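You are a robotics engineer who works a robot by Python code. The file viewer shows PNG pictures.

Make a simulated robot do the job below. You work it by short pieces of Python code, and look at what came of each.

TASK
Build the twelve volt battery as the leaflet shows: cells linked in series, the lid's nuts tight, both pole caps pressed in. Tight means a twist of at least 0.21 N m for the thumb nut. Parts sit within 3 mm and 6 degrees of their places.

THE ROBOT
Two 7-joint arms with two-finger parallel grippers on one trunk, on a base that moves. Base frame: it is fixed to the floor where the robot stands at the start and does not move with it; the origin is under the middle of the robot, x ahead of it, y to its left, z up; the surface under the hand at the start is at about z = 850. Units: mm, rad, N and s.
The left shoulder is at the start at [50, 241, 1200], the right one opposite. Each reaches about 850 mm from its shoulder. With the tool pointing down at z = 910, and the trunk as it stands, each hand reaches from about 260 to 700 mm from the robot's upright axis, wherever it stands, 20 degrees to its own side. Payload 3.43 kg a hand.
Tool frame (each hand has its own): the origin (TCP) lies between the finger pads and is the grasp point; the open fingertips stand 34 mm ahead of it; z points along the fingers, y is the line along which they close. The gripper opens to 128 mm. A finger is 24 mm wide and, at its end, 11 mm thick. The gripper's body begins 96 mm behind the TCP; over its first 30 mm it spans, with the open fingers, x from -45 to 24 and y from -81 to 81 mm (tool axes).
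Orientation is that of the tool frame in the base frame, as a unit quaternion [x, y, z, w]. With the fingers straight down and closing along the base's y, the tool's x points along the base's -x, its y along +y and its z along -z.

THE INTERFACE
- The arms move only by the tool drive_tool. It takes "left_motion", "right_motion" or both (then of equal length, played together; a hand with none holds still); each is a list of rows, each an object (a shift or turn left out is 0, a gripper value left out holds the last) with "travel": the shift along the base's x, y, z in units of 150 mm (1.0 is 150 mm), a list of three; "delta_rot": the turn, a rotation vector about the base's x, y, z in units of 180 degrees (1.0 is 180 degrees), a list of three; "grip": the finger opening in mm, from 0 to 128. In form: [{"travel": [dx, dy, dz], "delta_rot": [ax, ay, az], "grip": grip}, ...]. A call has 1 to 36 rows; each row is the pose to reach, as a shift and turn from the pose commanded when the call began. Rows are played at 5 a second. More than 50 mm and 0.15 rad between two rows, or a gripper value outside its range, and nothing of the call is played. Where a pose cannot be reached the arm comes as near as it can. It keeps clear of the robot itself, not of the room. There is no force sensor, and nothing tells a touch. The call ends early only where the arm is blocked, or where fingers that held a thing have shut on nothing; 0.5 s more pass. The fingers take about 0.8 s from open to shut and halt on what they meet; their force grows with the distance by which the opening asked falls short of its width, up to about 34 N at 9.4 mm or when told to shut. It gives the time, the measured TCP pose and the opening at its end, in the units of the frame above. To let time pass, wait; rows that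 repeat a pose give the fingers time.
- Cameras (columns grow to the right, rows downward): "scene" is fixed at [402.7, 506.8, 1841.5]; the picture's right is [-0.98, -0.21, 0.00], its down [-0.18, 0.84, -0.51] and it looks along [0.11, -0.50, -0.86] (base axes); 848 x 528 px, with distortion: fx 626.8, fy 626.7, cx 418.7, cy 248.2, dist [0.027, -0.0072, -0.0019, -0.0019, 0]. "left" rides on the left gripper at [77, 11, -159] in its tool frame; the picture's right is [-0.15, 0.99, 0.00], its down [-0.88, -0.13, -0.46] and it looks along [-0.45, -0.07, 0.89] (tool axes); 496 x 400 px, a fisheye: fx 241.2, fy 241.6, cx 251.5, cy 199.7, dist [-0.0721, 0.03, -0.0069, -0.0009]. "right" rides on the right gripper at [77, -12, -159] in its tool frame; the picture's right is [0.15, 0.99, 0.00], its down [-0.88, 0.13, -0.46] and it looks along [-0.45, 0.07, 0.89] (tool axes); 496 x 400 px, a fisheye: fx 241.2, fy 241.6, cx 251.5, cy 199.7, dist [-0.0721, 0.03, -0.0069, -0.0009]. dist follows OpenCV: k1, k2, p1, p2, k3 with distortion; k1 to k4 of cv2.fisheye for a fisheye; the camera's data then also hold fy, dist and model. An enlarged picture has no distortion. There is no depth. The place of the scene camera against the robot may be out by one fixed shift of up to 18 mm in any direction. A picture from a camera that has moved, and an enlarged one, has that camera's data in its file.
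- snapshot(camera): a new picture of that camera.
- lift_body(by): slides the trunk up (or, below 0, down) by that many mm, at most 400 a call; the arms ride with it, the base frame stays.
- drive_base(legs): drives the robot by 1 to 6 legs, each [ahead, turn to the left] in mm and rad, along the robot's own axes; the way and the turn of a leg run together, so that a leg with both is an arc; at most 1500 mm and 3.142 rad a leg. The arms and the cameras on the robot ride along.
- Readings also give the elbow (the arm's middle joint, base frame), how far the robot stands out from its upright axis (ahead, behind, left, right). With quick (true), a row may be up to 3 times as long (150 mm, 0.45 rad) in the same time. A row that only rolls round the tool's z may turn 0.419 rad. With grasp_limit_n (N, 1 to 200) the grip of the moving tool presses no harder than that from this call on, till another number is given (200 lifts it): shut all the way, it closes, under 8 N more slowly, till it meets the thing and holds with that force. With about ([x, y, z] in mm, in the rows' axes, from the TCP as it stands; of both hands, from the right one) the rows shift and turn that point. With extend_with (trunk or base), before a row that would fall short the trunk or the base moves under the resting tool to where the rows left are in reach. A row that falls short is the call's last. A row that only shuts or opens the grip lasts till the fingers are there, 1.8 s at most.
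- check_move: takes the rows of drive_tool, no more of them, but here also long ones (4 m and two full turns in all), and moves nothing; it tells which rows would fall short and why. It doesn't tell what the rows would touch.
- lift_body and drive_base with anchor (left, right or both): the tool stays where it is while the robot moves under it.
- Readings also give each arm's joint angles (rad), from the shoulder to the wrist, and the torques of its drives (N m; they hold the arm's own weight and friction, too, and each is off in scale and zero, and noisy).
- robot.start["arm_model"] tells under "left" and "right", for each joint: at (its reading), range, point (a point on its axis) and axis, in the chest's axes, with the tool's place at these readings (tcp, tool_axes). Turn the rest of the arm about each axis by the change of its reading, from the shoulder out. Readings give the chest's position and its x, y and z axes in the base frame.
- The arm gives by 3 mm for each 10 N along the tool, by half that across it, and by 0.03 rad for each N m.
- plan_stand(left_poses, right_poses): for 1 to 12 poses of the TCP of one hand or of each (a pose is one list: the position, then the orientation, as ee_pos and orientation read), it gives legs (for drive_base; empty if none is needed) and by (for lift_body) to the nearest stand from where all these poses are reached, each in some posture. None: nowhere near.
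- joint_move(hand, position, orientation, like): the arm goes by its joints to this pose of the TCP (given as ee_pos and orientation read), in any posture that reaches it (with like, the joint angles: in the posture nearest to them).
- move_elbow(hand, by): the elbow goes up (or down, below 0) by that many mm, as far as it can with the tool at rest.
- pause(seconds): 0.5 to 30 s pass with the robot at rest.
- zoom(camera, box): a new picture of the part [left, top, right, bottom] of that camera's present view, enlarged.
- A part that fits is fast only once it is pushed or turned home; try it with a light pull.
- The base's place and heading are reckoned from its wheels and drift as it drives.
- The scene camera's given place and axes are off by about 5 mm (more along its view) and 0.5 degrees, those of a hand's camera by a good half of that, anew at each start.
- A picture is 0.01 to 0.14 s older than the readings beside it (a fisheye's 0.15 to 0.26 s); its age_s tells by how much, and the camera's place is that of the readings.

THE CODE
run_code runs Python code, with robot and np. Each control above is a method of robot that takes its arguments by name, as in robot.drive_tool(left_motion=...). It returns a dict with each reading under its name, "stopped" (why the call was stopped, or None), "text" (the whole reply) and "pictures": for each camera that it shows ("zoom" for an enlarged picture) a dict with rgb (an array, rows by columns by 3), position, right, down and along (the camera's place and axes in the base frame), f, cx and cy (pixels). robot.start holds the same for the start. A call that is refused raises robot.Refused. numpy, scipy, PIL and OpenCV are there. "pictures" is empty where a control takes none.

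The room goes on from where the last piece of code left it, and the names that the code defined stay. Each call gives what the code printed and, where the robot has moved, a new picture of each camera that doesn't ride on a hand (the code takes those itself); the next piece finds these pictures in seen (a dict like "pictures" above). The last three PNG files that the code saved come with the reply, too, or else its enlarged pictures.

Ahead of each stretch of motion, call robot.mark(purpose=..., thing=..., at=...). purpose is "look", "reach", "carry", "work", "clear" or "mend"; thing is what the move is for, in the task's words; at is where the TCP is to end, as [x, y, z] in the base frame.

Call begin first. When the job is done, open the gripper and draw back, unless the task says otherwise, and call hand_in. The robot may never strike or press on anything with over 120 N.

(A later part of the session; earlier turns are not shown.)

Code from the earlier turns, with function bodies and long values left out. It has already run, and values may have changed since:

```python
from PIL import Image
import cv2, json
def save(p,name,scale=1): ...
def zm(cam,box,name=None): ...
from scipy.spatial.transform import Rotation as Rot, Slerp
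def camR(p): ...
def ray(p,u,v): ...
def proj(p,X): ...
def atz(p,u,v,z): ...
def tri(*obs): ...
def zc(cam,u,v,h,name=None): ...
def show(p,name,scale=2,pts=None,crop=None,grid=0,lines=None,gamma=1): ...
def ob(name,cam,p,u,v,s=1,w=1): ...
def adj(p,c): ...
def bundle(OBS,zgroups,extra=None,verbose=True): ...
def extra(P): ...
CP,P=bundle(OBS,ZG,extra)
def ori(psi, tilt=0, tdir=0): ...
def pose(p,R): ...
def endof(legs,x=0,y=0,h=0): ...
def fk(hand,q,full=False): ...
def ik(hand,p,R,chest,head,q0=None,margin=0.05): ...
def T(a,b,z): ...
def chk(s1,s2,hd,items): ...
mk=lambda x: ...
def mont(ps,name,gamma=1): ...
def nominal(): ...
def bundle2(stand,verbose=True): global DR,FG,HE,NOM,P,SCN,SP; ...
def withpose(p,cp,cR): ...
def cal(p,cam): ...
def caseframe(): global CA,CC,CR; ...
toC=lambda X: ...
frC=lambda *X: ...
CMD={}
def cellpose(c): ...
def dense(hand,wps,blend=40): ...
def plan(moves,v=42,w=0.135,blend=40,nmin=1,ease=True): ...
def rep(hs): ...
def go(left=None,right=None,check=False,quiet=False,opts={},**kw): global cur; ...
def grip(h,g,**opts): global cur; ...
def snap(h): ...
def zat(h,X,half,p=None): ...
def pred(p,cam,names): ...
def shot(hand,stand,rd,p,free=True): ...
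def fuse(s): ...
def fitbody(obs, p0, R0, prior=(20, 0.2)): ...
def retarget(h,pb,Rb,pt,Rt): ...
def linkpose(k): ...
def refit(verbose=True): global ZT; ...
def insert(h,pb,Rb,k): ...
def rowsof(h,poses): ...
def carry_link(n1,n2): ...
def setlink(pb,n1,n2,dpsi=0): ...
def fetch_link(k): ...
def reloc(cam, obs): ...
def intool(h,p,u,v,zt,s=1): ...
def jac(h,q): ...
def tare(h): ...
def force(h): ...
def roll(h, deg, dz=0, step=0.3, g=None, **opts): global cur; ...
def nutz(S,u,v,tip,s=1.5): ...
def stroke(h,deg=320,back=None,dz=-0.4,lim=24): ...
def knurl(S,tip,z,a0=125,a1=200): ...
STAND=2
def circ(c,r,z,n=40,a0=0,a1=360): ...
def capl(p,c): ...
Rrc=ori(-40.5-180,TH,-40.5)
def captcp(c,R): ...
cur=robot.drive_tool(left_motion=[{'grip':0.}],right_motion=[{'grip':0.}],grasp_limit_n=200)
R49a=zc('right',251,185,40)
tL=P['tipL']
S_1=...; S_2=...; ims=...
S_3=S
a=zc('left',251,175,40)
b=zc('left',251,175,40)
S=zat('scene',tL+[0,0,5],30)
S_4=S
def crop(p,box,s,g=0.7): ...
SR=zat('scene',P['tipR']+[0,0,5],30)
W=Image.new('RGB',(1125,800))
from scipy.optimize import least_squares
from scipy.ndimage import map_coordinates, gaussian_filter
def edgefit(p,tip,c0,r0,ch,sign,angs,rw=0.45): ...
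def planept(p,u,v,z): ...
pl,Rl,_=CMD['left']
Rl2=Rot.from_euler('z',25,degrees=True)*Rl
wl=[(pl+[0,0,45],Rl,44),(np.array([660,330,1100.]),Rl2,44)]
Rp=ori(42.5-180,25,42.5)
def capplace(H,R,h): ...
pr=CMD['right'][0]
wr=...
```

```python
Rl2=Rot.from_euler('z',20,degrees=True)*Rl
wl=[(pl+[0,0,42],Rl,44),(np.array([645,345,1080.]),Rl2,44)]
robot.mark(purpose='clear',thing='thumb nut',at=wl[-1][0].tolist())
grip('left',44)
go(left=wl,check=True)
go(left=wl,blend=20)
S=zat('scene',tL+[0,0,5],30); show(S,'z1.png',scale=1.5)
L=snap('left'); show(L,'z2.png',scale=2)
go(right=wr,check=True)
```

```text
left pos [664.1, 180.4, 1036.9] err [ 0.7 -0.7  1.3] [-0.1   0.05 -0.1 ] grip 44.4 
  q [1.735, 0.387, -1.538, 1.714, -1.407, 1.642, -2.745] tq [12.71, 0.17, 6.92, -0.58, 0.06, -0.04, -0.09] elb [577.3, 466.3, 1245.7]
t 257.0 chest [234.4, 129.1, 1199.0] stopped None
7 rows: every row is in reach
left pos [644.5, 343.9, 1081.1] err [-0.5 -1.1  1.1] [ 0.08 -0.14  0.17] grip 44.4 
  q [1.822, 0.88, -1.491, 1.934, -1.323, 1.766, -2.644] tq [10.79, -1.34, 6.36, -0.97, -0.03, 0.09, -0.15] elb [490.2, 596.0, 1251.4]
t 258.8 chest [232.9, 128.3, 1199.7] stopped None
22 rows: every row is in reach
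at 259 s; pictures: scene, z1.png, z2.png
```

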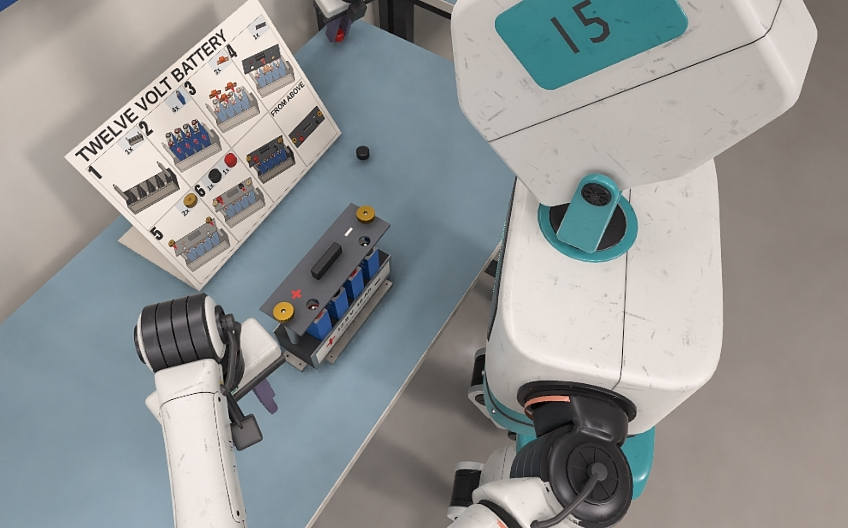

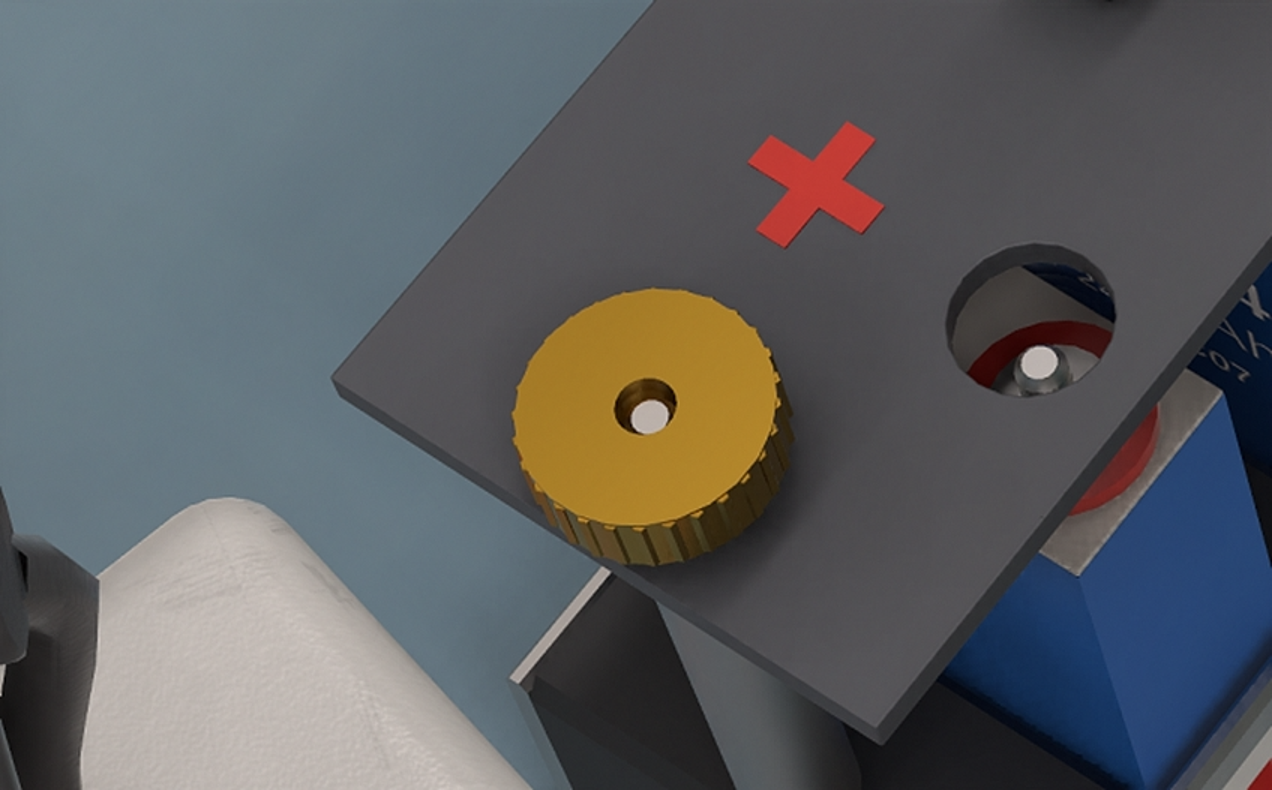

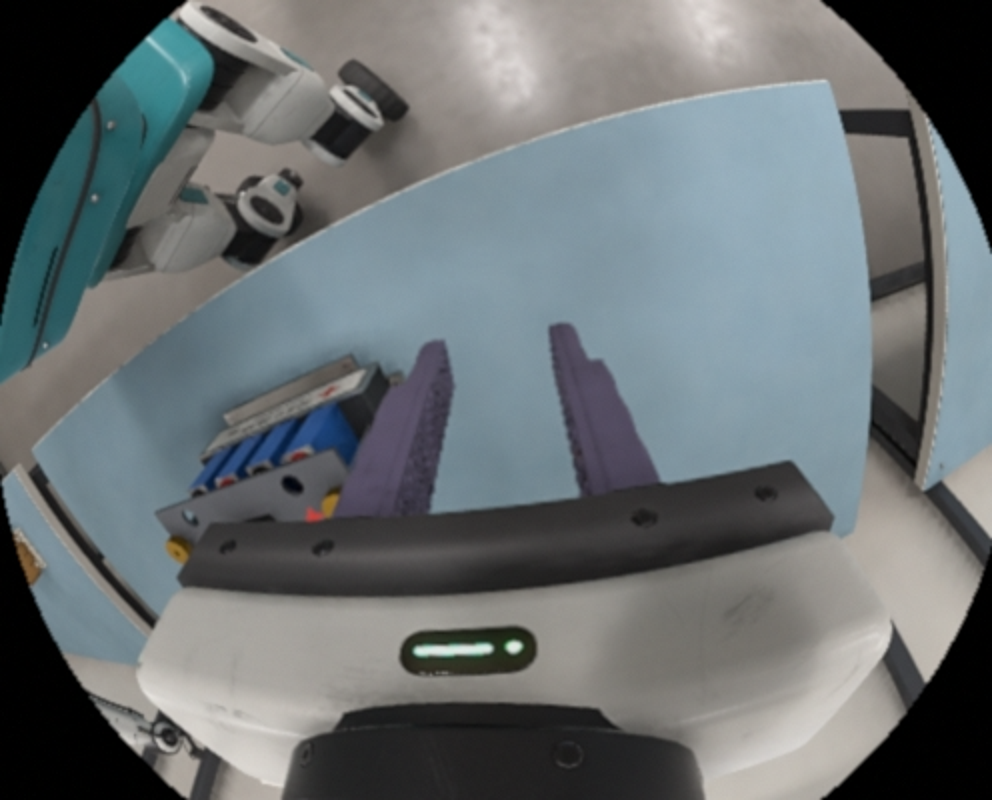

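```python
wr=[(pr+[0,0,45],Rrc,0),(np.array([690,-400,1040.]),ori(-200,25,-20),0),(np.array([605,-50,1100.]),ori(25-180,25,25),0),(capplace(P['L_Hp'],Rp,52),Rp,0),(capplace(P['L_Hp'],Rp,18),Rp,0)]
go(right=wr,check=True,v=36,blend=30)
robot.mark(purpose='carry',thing='red pole cap',at=capplace(P['L_Hp'],Rp,-5).round(1).tolist())
go(right=wr,v=36,blend=30,opts=dict(grasp_limit_n=200))
tare('right')
R1=snap('right'); R1z=zc('right',251,185,40); R1w=zc('right',251,185,80)
shot('right',STAND,cur,R1w); shot('right',STAND,cur,R1z)
mont([R49a,R1z,R1w],'z1.png',0.8)
S=zat('scene',P['L_Hp']+[0,0,15],30); show(S,'z2.png',scale=1.5,gamma=0.8)
Lz=zat('left',P['L_Hp']+[0,0,15],35); show(Lz,'z3.png',scale=2,gamma=0.8)
```

```text
25 rows: every row is in reach
right pos [623.9, 148.2, 1059.5] err [ 0.3 -0.7  0.7] [-0.12  0.16  0.02] grip 24.3 
  q [2.091, 0.382, -1.812, 2.093, -1.532, 1.051, 0.995] tq [10.63, 1.28, 5.51, -2.0, -0.15, -0.27, -0.07] elb [538.1, -209.4, 1340.4]
t 264.9 chest [232.8, 128.3, 1199.5] stopped None
at 265 s; pictures: scene, z1.png, z2.png, z3.png
```

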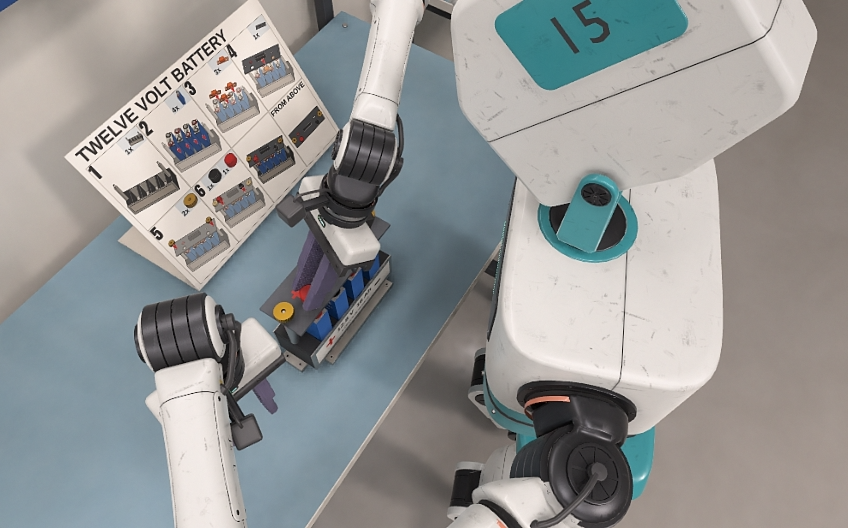

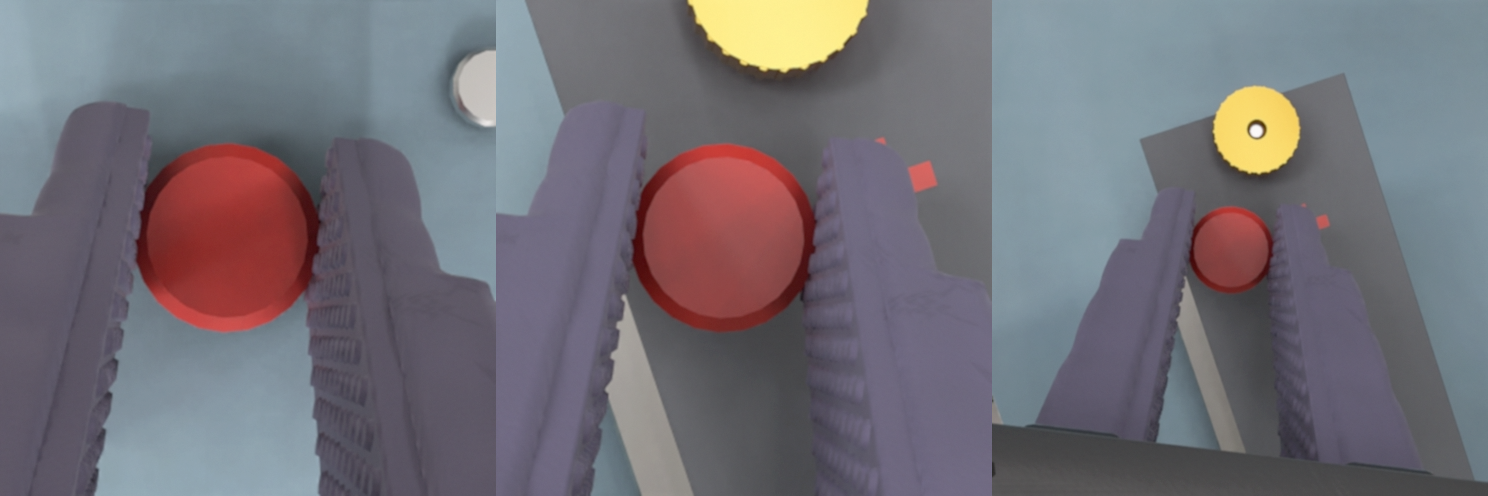

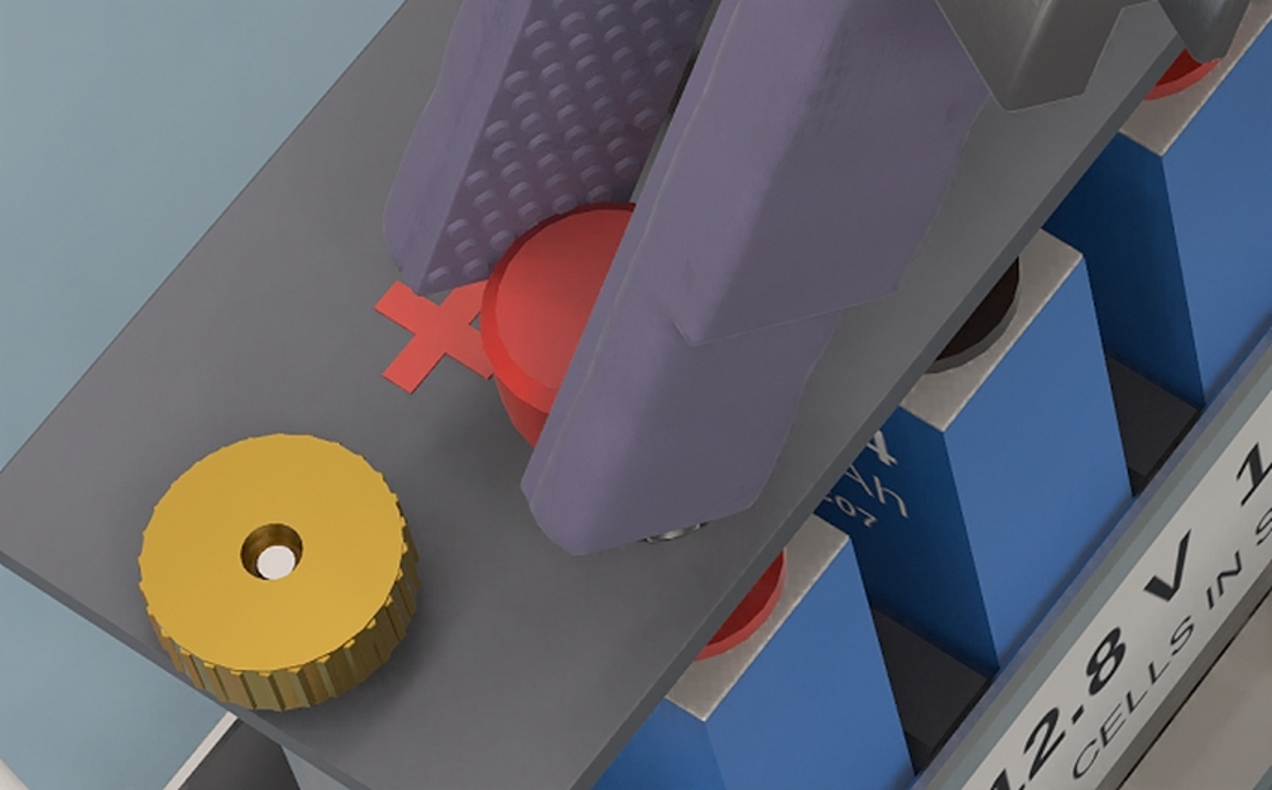

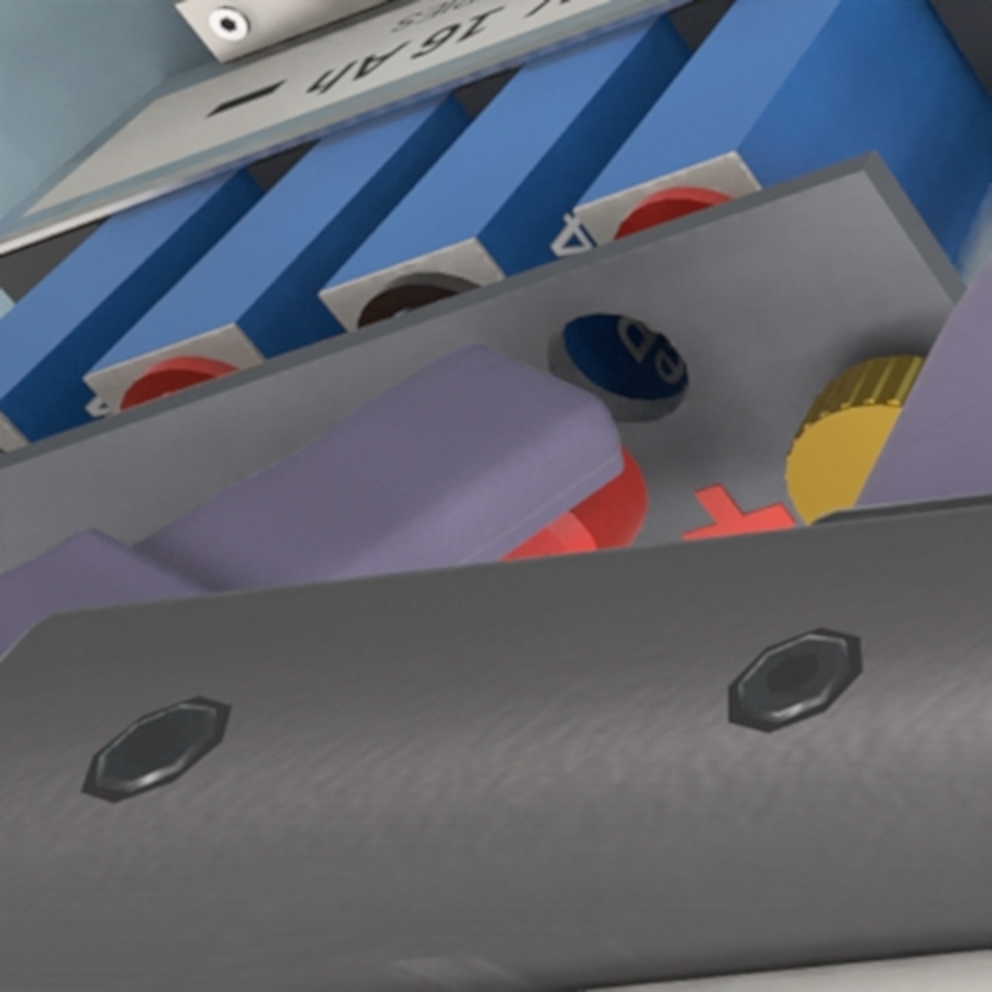

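```python
def sp(p,u,v,z,s=1.5,cam='scene'):
    o,d=ray(cal(p,cam),(u+.5)/s-.5,(v+.5)/s-.5); return o+d*(z-o[2])/d[2]
zl=998.0
Q={'cb':sp(S_4,331,379,zl),'cf':sp(S_4,877,725,zl),'H':sp(S_4,1031,320,zl),'bore':sp(S_4,645,406.5,zl+14.9),'plus':sp(S_4,817,184,zl)}
for k,v in Q.items(): print(k,toC(v).round(2))
for k in ('L_c1','L_c2','L_c3','L_c4','L_Hp','L_Hm','L_plus','tipL','tipR','p1f','p4f'): print(k,toC(P[k]).round(2))
Rc=zc('right',251,160,48); shot('right',STAND,cur,Rc)
show(Rc,'z1.png',scale=2.5,pts=proj(cal(Rc,'right'),np.array([P[k] for k in ('L_c1','L_c2','L_c3','L_c4','L_Hp','tipL','L_plus')])),gamma=0.8)
```

```text
cb [ 37.58 112.37 998.  ]
cf [-38.07 111.89 998.  ]
H [-22.26  64.77 998.  ]
bore [  -0.03  100.21 1012.9 ]
plus [  7.98  64.49 998.  ]
L_c1 [ 38.08 112.03 998.42]
L_c2 [  37.77 -112.09  998.39]
L_c3 [ -37.52 -112.14  998.41]
L_c4 [-37.4  112.32 998.38]
L_Hp [-21.79  64.69 998.42]
L_Hm [-21.9  -64.36 998.42]
L_plus [  8.39  64.53 998.5 ]
tipL [   0.46  100.15 1010.67]
tipR [   0.25 -100.09 1010.65]
p1f [-21.41  64.98 987.33]
p4f [-22.53 -64.43 987.37]
at 265 s; pictures: z1.png
```

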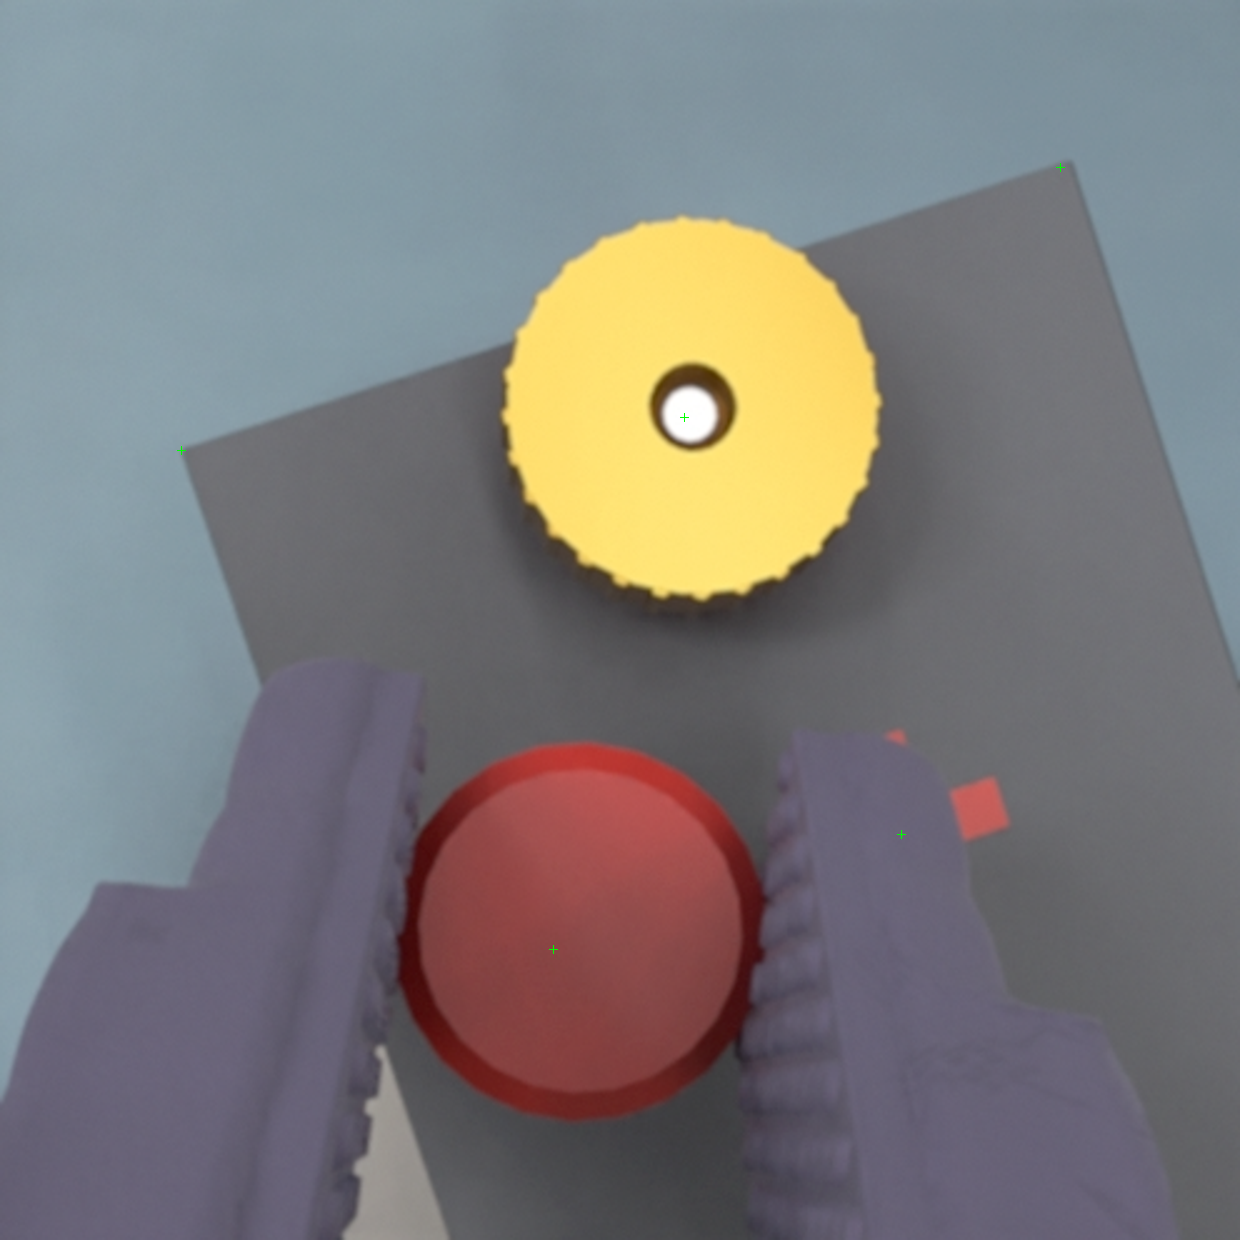

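```python
lidp={'c4':frC(-37.6,112.1,998.4),'c1':frC(38.05,112.3,998.4),'tip':frC(0.45,100.2,1010.65),'H':frC(-21.8,64.7,998.4)}
fx=reloc('right',[(Rc,lidp['c4'],183,449,2.5),(Rc,lidp['c1'],1072,159.5,2.5),(Rc,lidp['tip'],690,414,2.5)])
pc=fx(Rc); print('cam',pc['position'],cal(Rc,'right')['position'])
o,d=ray(pc,(581+.5)/2.5-.5,(931+.5)/2.5-.5)
for z in (1033,1035.4,1037): 
    X=o+d*(z-o[2])/d[2]; print(z,X.round(2),(X-lidp['H']).round(2))
# size check
o1,d1=ray(pc,(581+.5)/2.5-.5,(742+.5)/2.5-.5); o2,d2=ray(pc,(581+.5)/2.5-.5,(1121+.5)/2.5-.5); ang=np.arccos(d1@d2/np.linalg.norm(d1)/np.linalg.norm(d2)); print('dist if 26',13/np.tan(ang/2),o[2]-13/np.tan(ang/2))
capX=o+d*(1035.4-o[2])/d[2]
ps=cal(S,'scene')
show(S,'z1.png',scale=3,crop=(280,110,520,380),gamma=0.8,lines=[proj(ps,circ(capX,11.1,1035.4)),proj(ps,circ(capX,13,1033.9)),proj(ps,circ(lidp['H'],9.35,998.4))])
```

```text
reloc [-0.34  0.26 -1.36] [-0.    0.02  0.04] [0.12 0.25 0.15]
cam [ 619.569  155.74  1234.727] [ 619.848  155.472 1236.082]
1033 [ 630.52  155.01 1033.  ] [ 0.38  0.08 34.6 ]
1035.4 [ 630.39  155.02 1035.4 ] [ 0.25  0.09 37.  ]
1037 [ 630.3   155.02 1037.  ] [ 0.17  0.1  38.6 ]
dist if 26 199.86927665863928 1034.8576842184368
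at 265 s; pictures: z1.png
```

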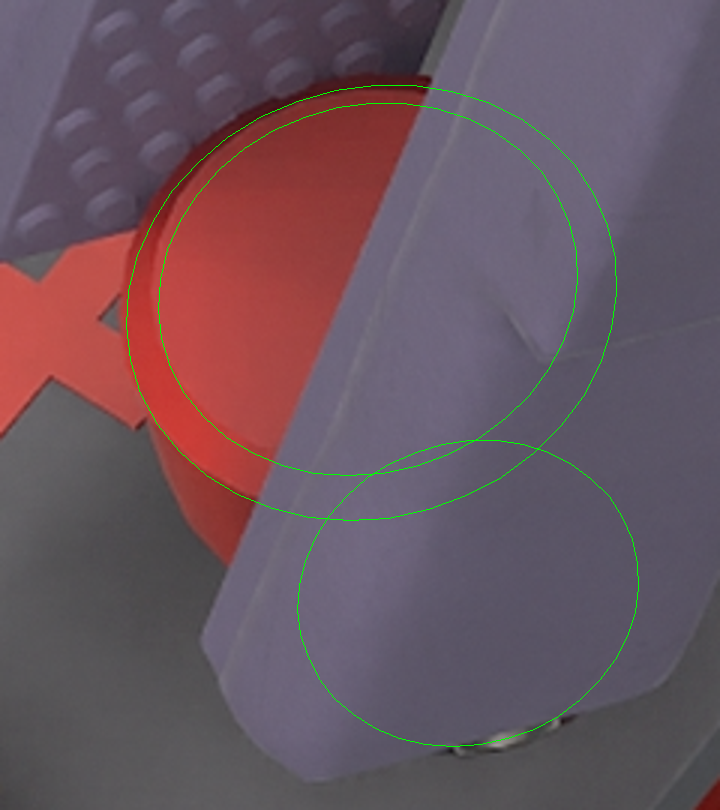

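```python
ph=CMD['right'][0].copy()
go(right=[(ph+[-0.25,0.1,-22],Rp,0)],v=9)
force('right')
def views(H,n='z'):
    global S,Lz,Rz
    S=zat('scene',H+[0,0,15],30); show(S,'z1.png',scale=1.5,gamma=0.8)
    Lz=zat('left',H+[0,0,8],30); Rz=zc('right',251,160,48); shot('right',STAND,cur,Rz)
    show(Lz,'z2.png',scale=2,gamma=0.8); show(Rz,'z3.png',scale=2.5,gamma=0.8)
views(P['L_Hp'])
```

```text
right pos [624.9, 148.4, 1037.2] err [ 1.6 -0.6  0.4] [ 0.01  0.21 -0.06] grip 24.3 
  q [2.068, 0.368, -1.859, 2.11, -1.597, 1.011, 1.04] tq [10.58, 0.89, 5.06, -1.81, -0.37, -0.13, -0.1] elb [543.9, -207.9, 1332.7]
t 266.2 chest [234.0, 129.9, 1199.3] stopped None
  push (case axes) N [ 1.2  0.4 -1.2] twist about up 0.06
at 266 s; pictures: scene, z1.png, z2.png, z3.png
```

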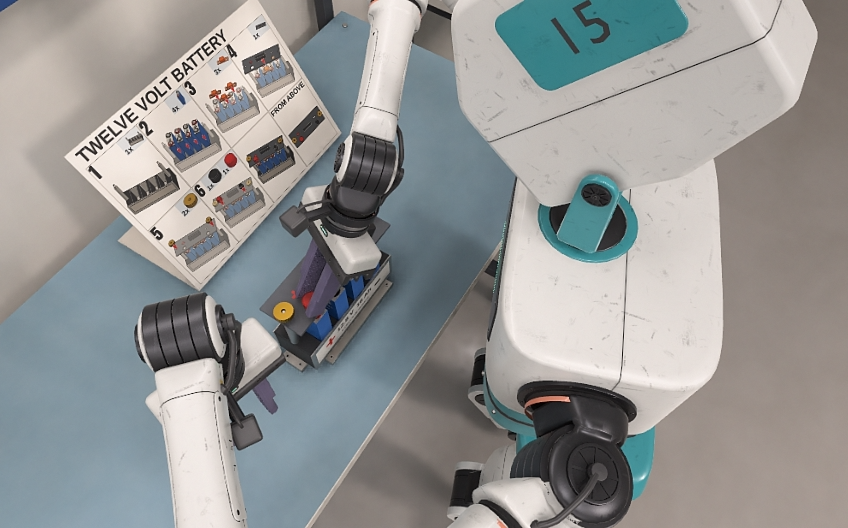

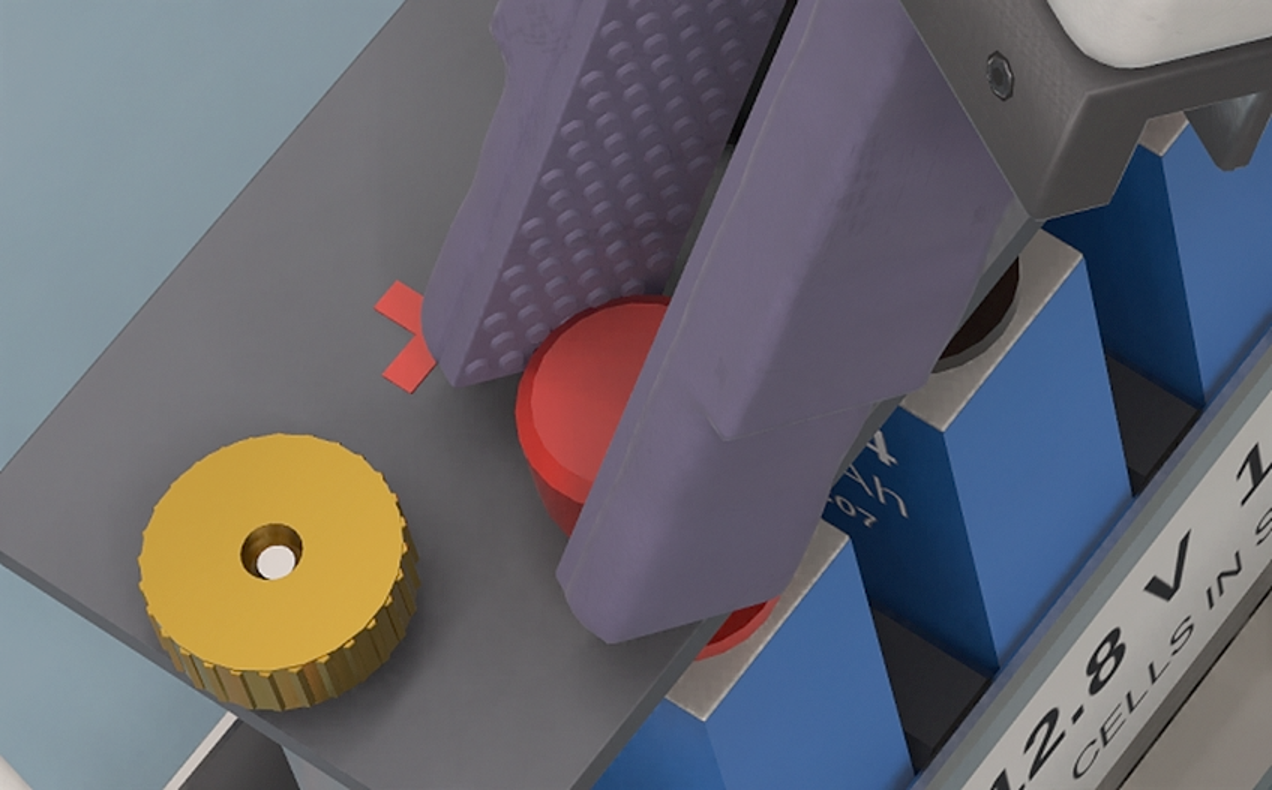

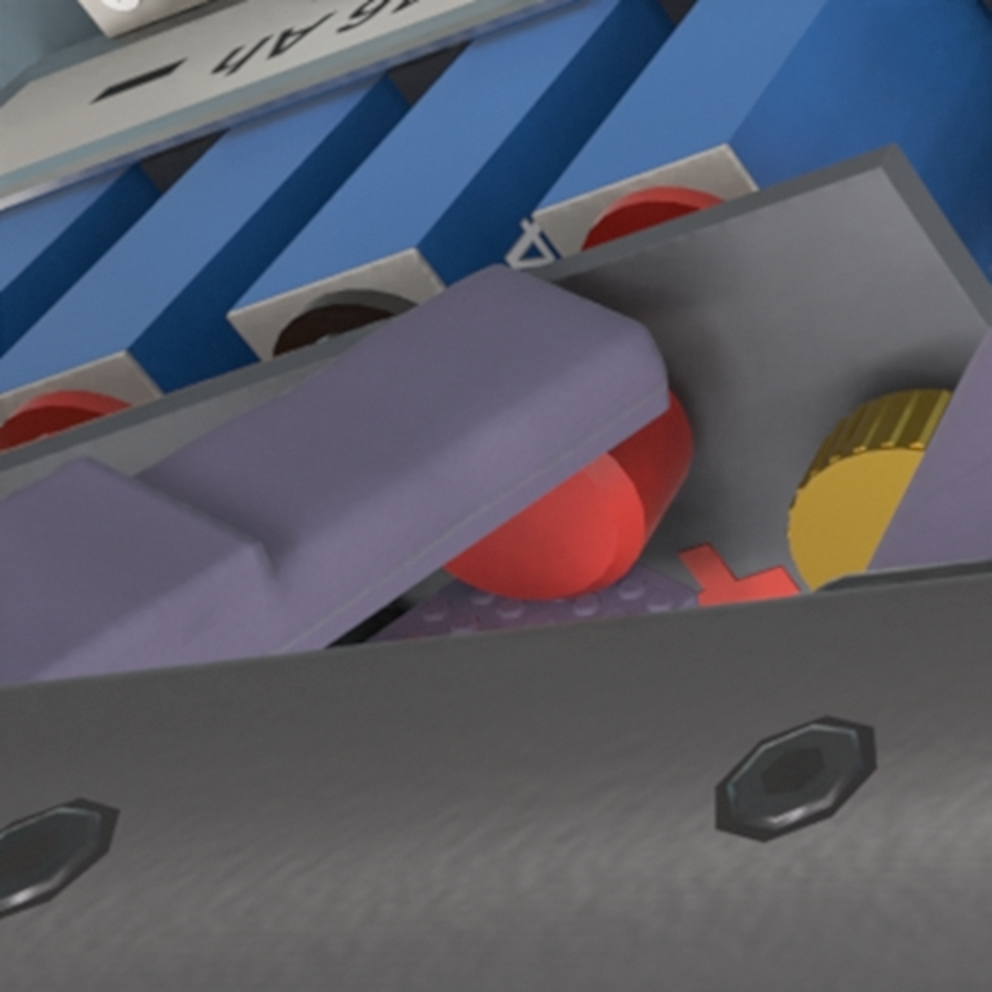

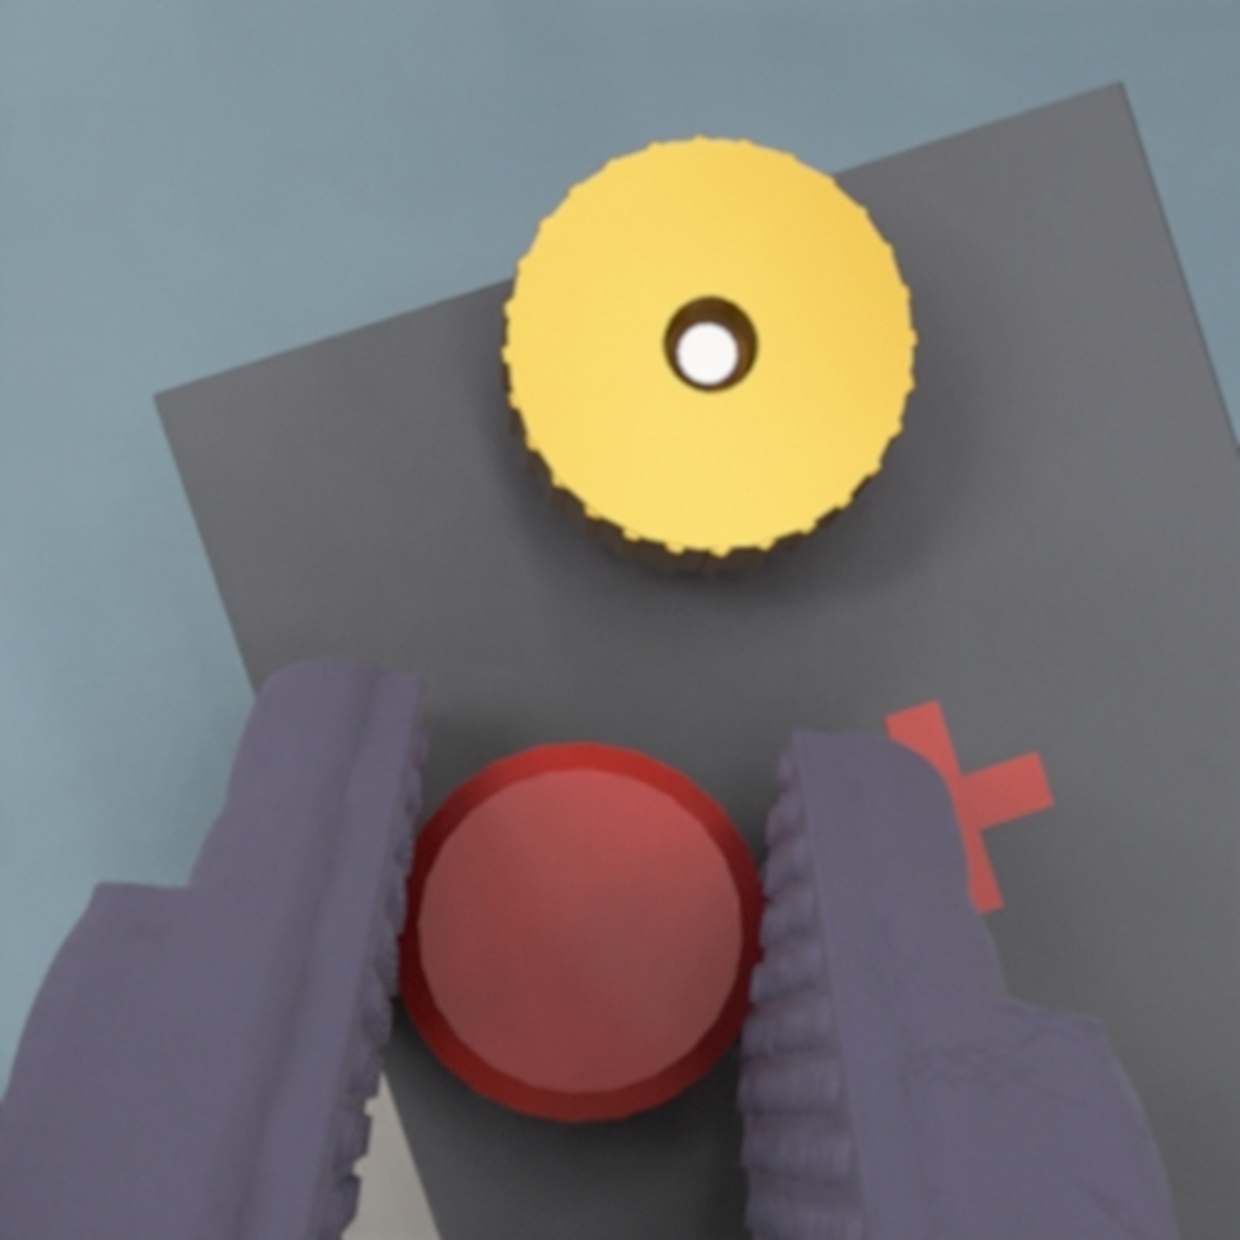

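```python
def capfit(p,H,z0,angs,ch=(1,-1,0),r=13,sign=-1):
    # height at which the rim of the cap, taken on the hole's axis, fits the picture; and the sideways miss
    c,rr,e=edgefit(p,None,np.r_[H[:2],z0],r,list(ch),sign,angs,rw=1.3)
    return c,rr,e
def shift(a,b,box):
    x0,y0,x1,y1=box; t=a['rgb'][y0:y1,x0:x1].astype(np.float32); m=30
    im=b['rgb'][y0-m:y1+m,x0-m:x1+m].astype(np.float32); r=cv2.matchTemplate(im,t,cv2.TM_CCOEFF_NORMED); _,mx,_,(i,j)=cv2.minMaxLoc(r)
    sub=lambda a_,b_,c_:0.5*(a_-c_)/(a_-2*b_+c_)
    return np.round([i-m+sub(*r[j,i-1:i+2]),j-m+sub(*r[j-1:j+2,i]),mx],2)
Sa,La,Ra=S,Lz,Rz
robot.mark(purpose='work',thing='red pole cap',at=(CMD['right'][0]+[0,0,-4]).round(1).tolist())
pin=CMD['right'][0].copy()
go(right=[(pin+[0,0,-5],Rp,0)],v=3)
force('right'); views(P['L_Hp'])
print('cap',shift(Sa,S,(338,235,385,325)),'finger',shift(Sa,S,(440,260,520,310)),'nut',shift(Sa,S,(150,340,215,400)),' 2.8 px per mm'); print('in hand',shift(Ra,Rz,(175,290,290,455)))
```

```text
right pos [624.6, 148.2, 1036.7] err [ 1.3 -0.8  4.9] [ 0.51 -0.46 -0.04] grip 24.3 
  q [2.065, 0.374, -1.862, 2.122, -1.618, 1.002, 1.052] tq [7.3, 0.26, 1.54, -0.37, 0.25, 0.25, -0.02] elb [544.2, -209.7, 1335.7]
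t 267.2 chest [232.0, 130.4, 1199.0] stopped None
  push (case axes) N [  1.5   1.5 -11.5] twist about up -0.02
cap [0.74 2.64 0.99] finger [3.76 1.28 0.98] nut [-0.02  0.06  1.  ]  2.8 px per mm
in hand [-0.02  0.01  1.  ]
at 267 s; pictures: scene, z1.png, z2.png, z3.png
```

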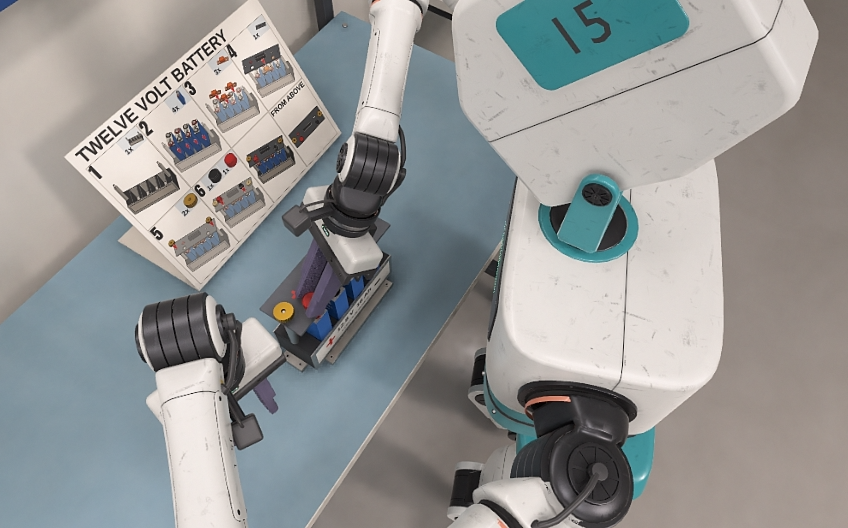

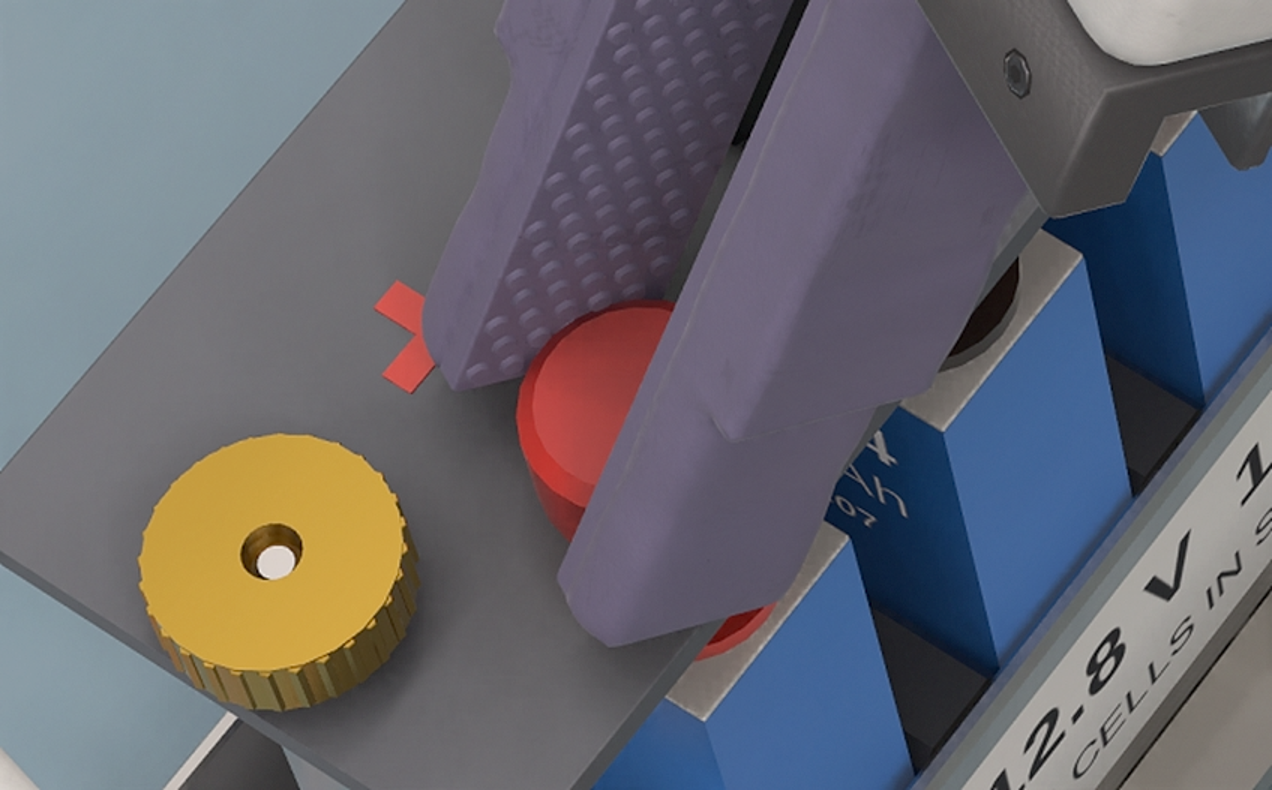

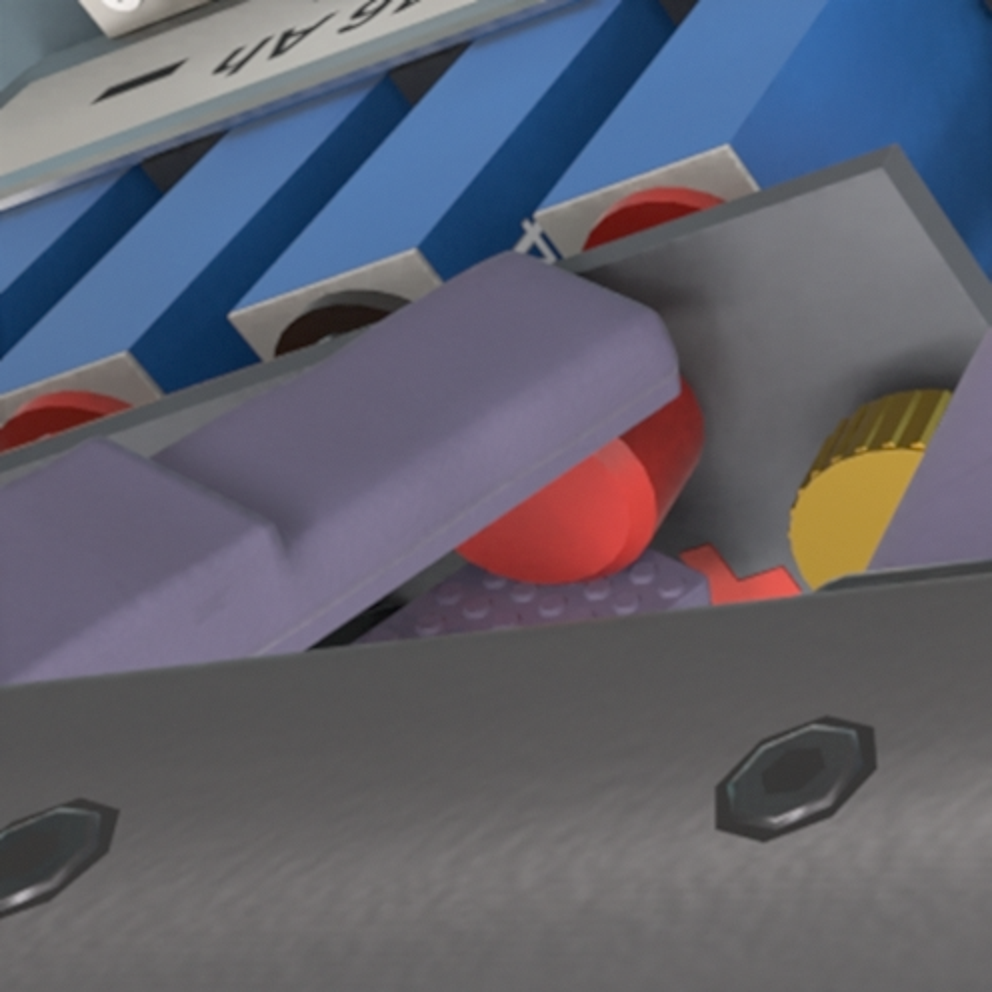

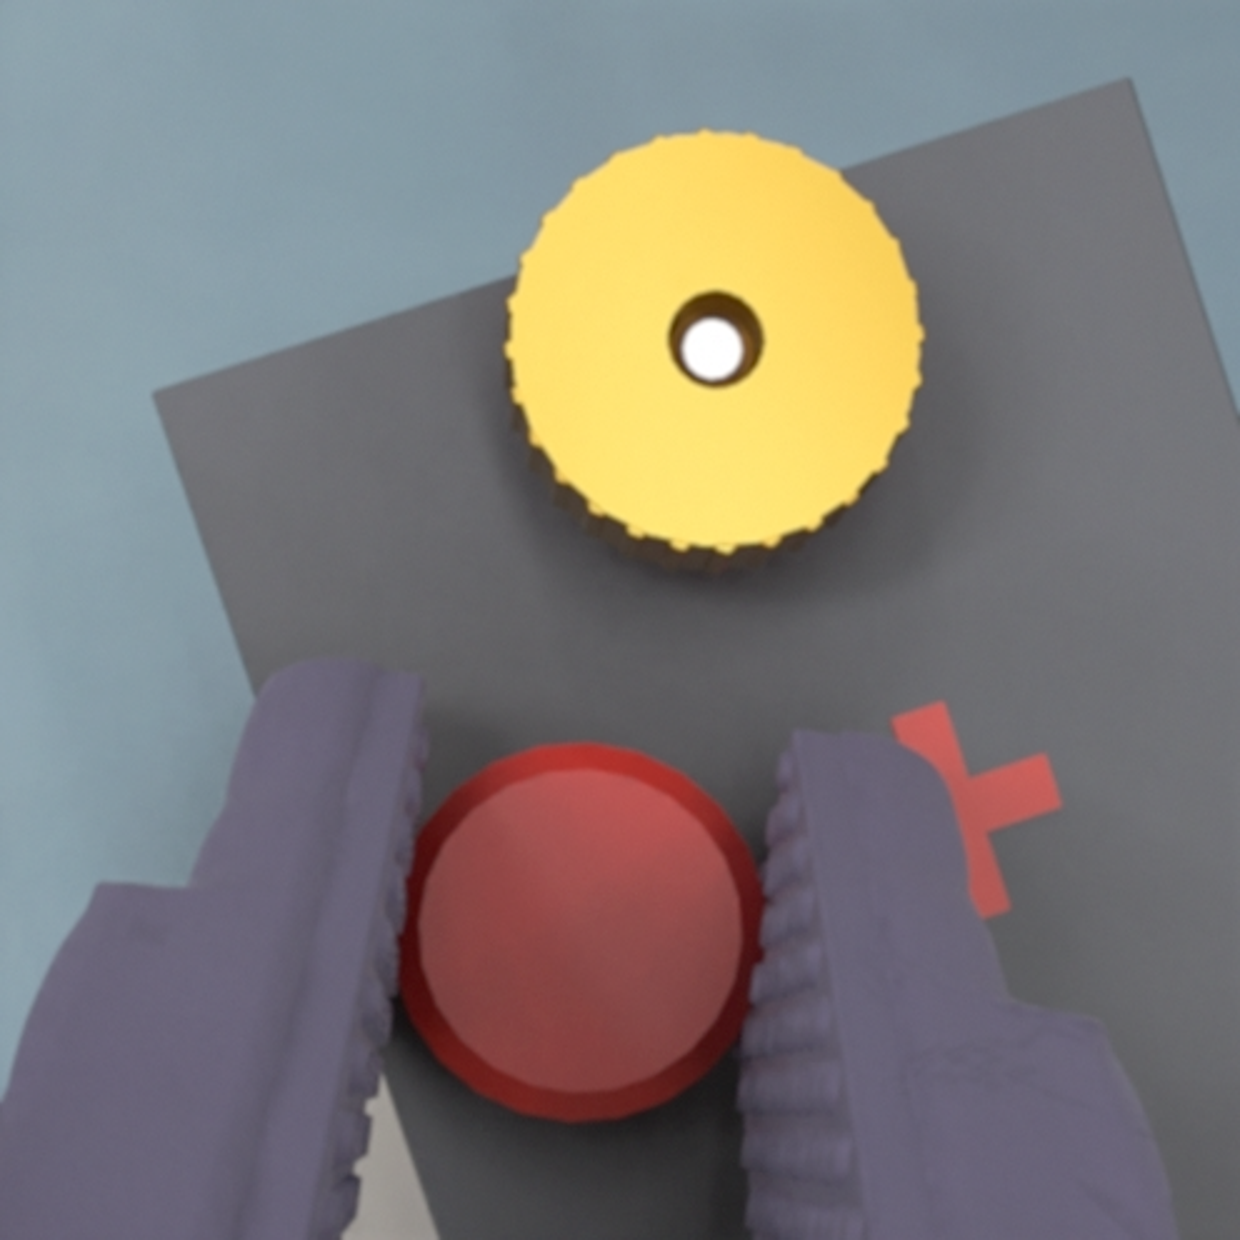

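```python
def capof(p,c4,c1,tip):
    fx=reloc('right',[(p,lidp['c4'],*c4,2.5),(p,lidp['c1'],*c1,2.5),(p,lidp['tip'],*tip,2.5)])
    pc=fx(p); o,d=ray(pc,(581+.5)/2.5-.5,(931+.5)/2.5-.5); X=o+d/np.linalg.norm(d)*199.6; print('cam',o.round(2),'cap top',(X-lidp['H']).round(2))
capof(Ra,(154,396),(1121,81),(708,353)); capof(Rz,(152,394),(1130,76),(712.5,349))
ps=cal(S,'scene'); print(proj(ps,np.array([lidp['H']+[0,0,z] for z in (14,15,37)])))
print(Rz.get('age_s'),Ra.get('age_s'),S.get('age_s'),Sa.get('age_s'))
c,rr,e=capfit(S,lidp['H'],1011.5,np.arange(-90,25,3)); print(c-lidp['H'],rr,e)
Sb,Lb,Rb=S,Lz,Rz
views(P['L_Hp'])
print('cap',shift(Sb,S,(338,235,385,325)),'left',shift(Lb,Lz,(230,200,330,290)))
show(S,'z1.png',scale=3,crop=(60,150,520,500),gamma=0.8,lines=[proj(ps,circ(lidp['H'],11.1,1012.4)),proj(ps,circ(lidp['H'],13,998.4)),proj(ps,circ(lidp['tip'],3.3,1013.35))])
pl_=cal(Lz,'left'); show(Lz,'z2.png',scale=2,gamma=0.8,lines=[proj(pl_,circ(lidp['H'],11.1,1012.4)),proj(pl_,circ(lidp['H'],13,998.4)),proj(pl_,circ(lidp['tip'],14,1013.35))],pts=proj(pl_,np.array([lidp['c4'],P['L_plus']])))
```

```text
reloc [ 0.47 -0.12  0.74] [ 0.   -0.01  0.03] [0.12 0.17 0.11]
cam [ 620.34  155.28 1214.58] cap top [ 0.61 -0.09 16.85]
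reloc [ 0.36  0.21 -1.1 ] [-0.    0.01  0.01] [0.08 0.19 0.12]
cam [ 618.07  153.44 1212.18] cap top [ 0.49 -0.03 14.58]
[[424.049 269.573]
 [423.196 266.845]
 [404.024 205.496]]
0.225 0.226 0.097 0.098
[ 1.312 -0.096 13.1  ] 11.919730425241628 0.12224130258427834
cap [-0.01 -0.    1.  ] left [-0.   -0.01  1.  ]
at 267 s; pictures: z3.png, z1.png, z2.png
```

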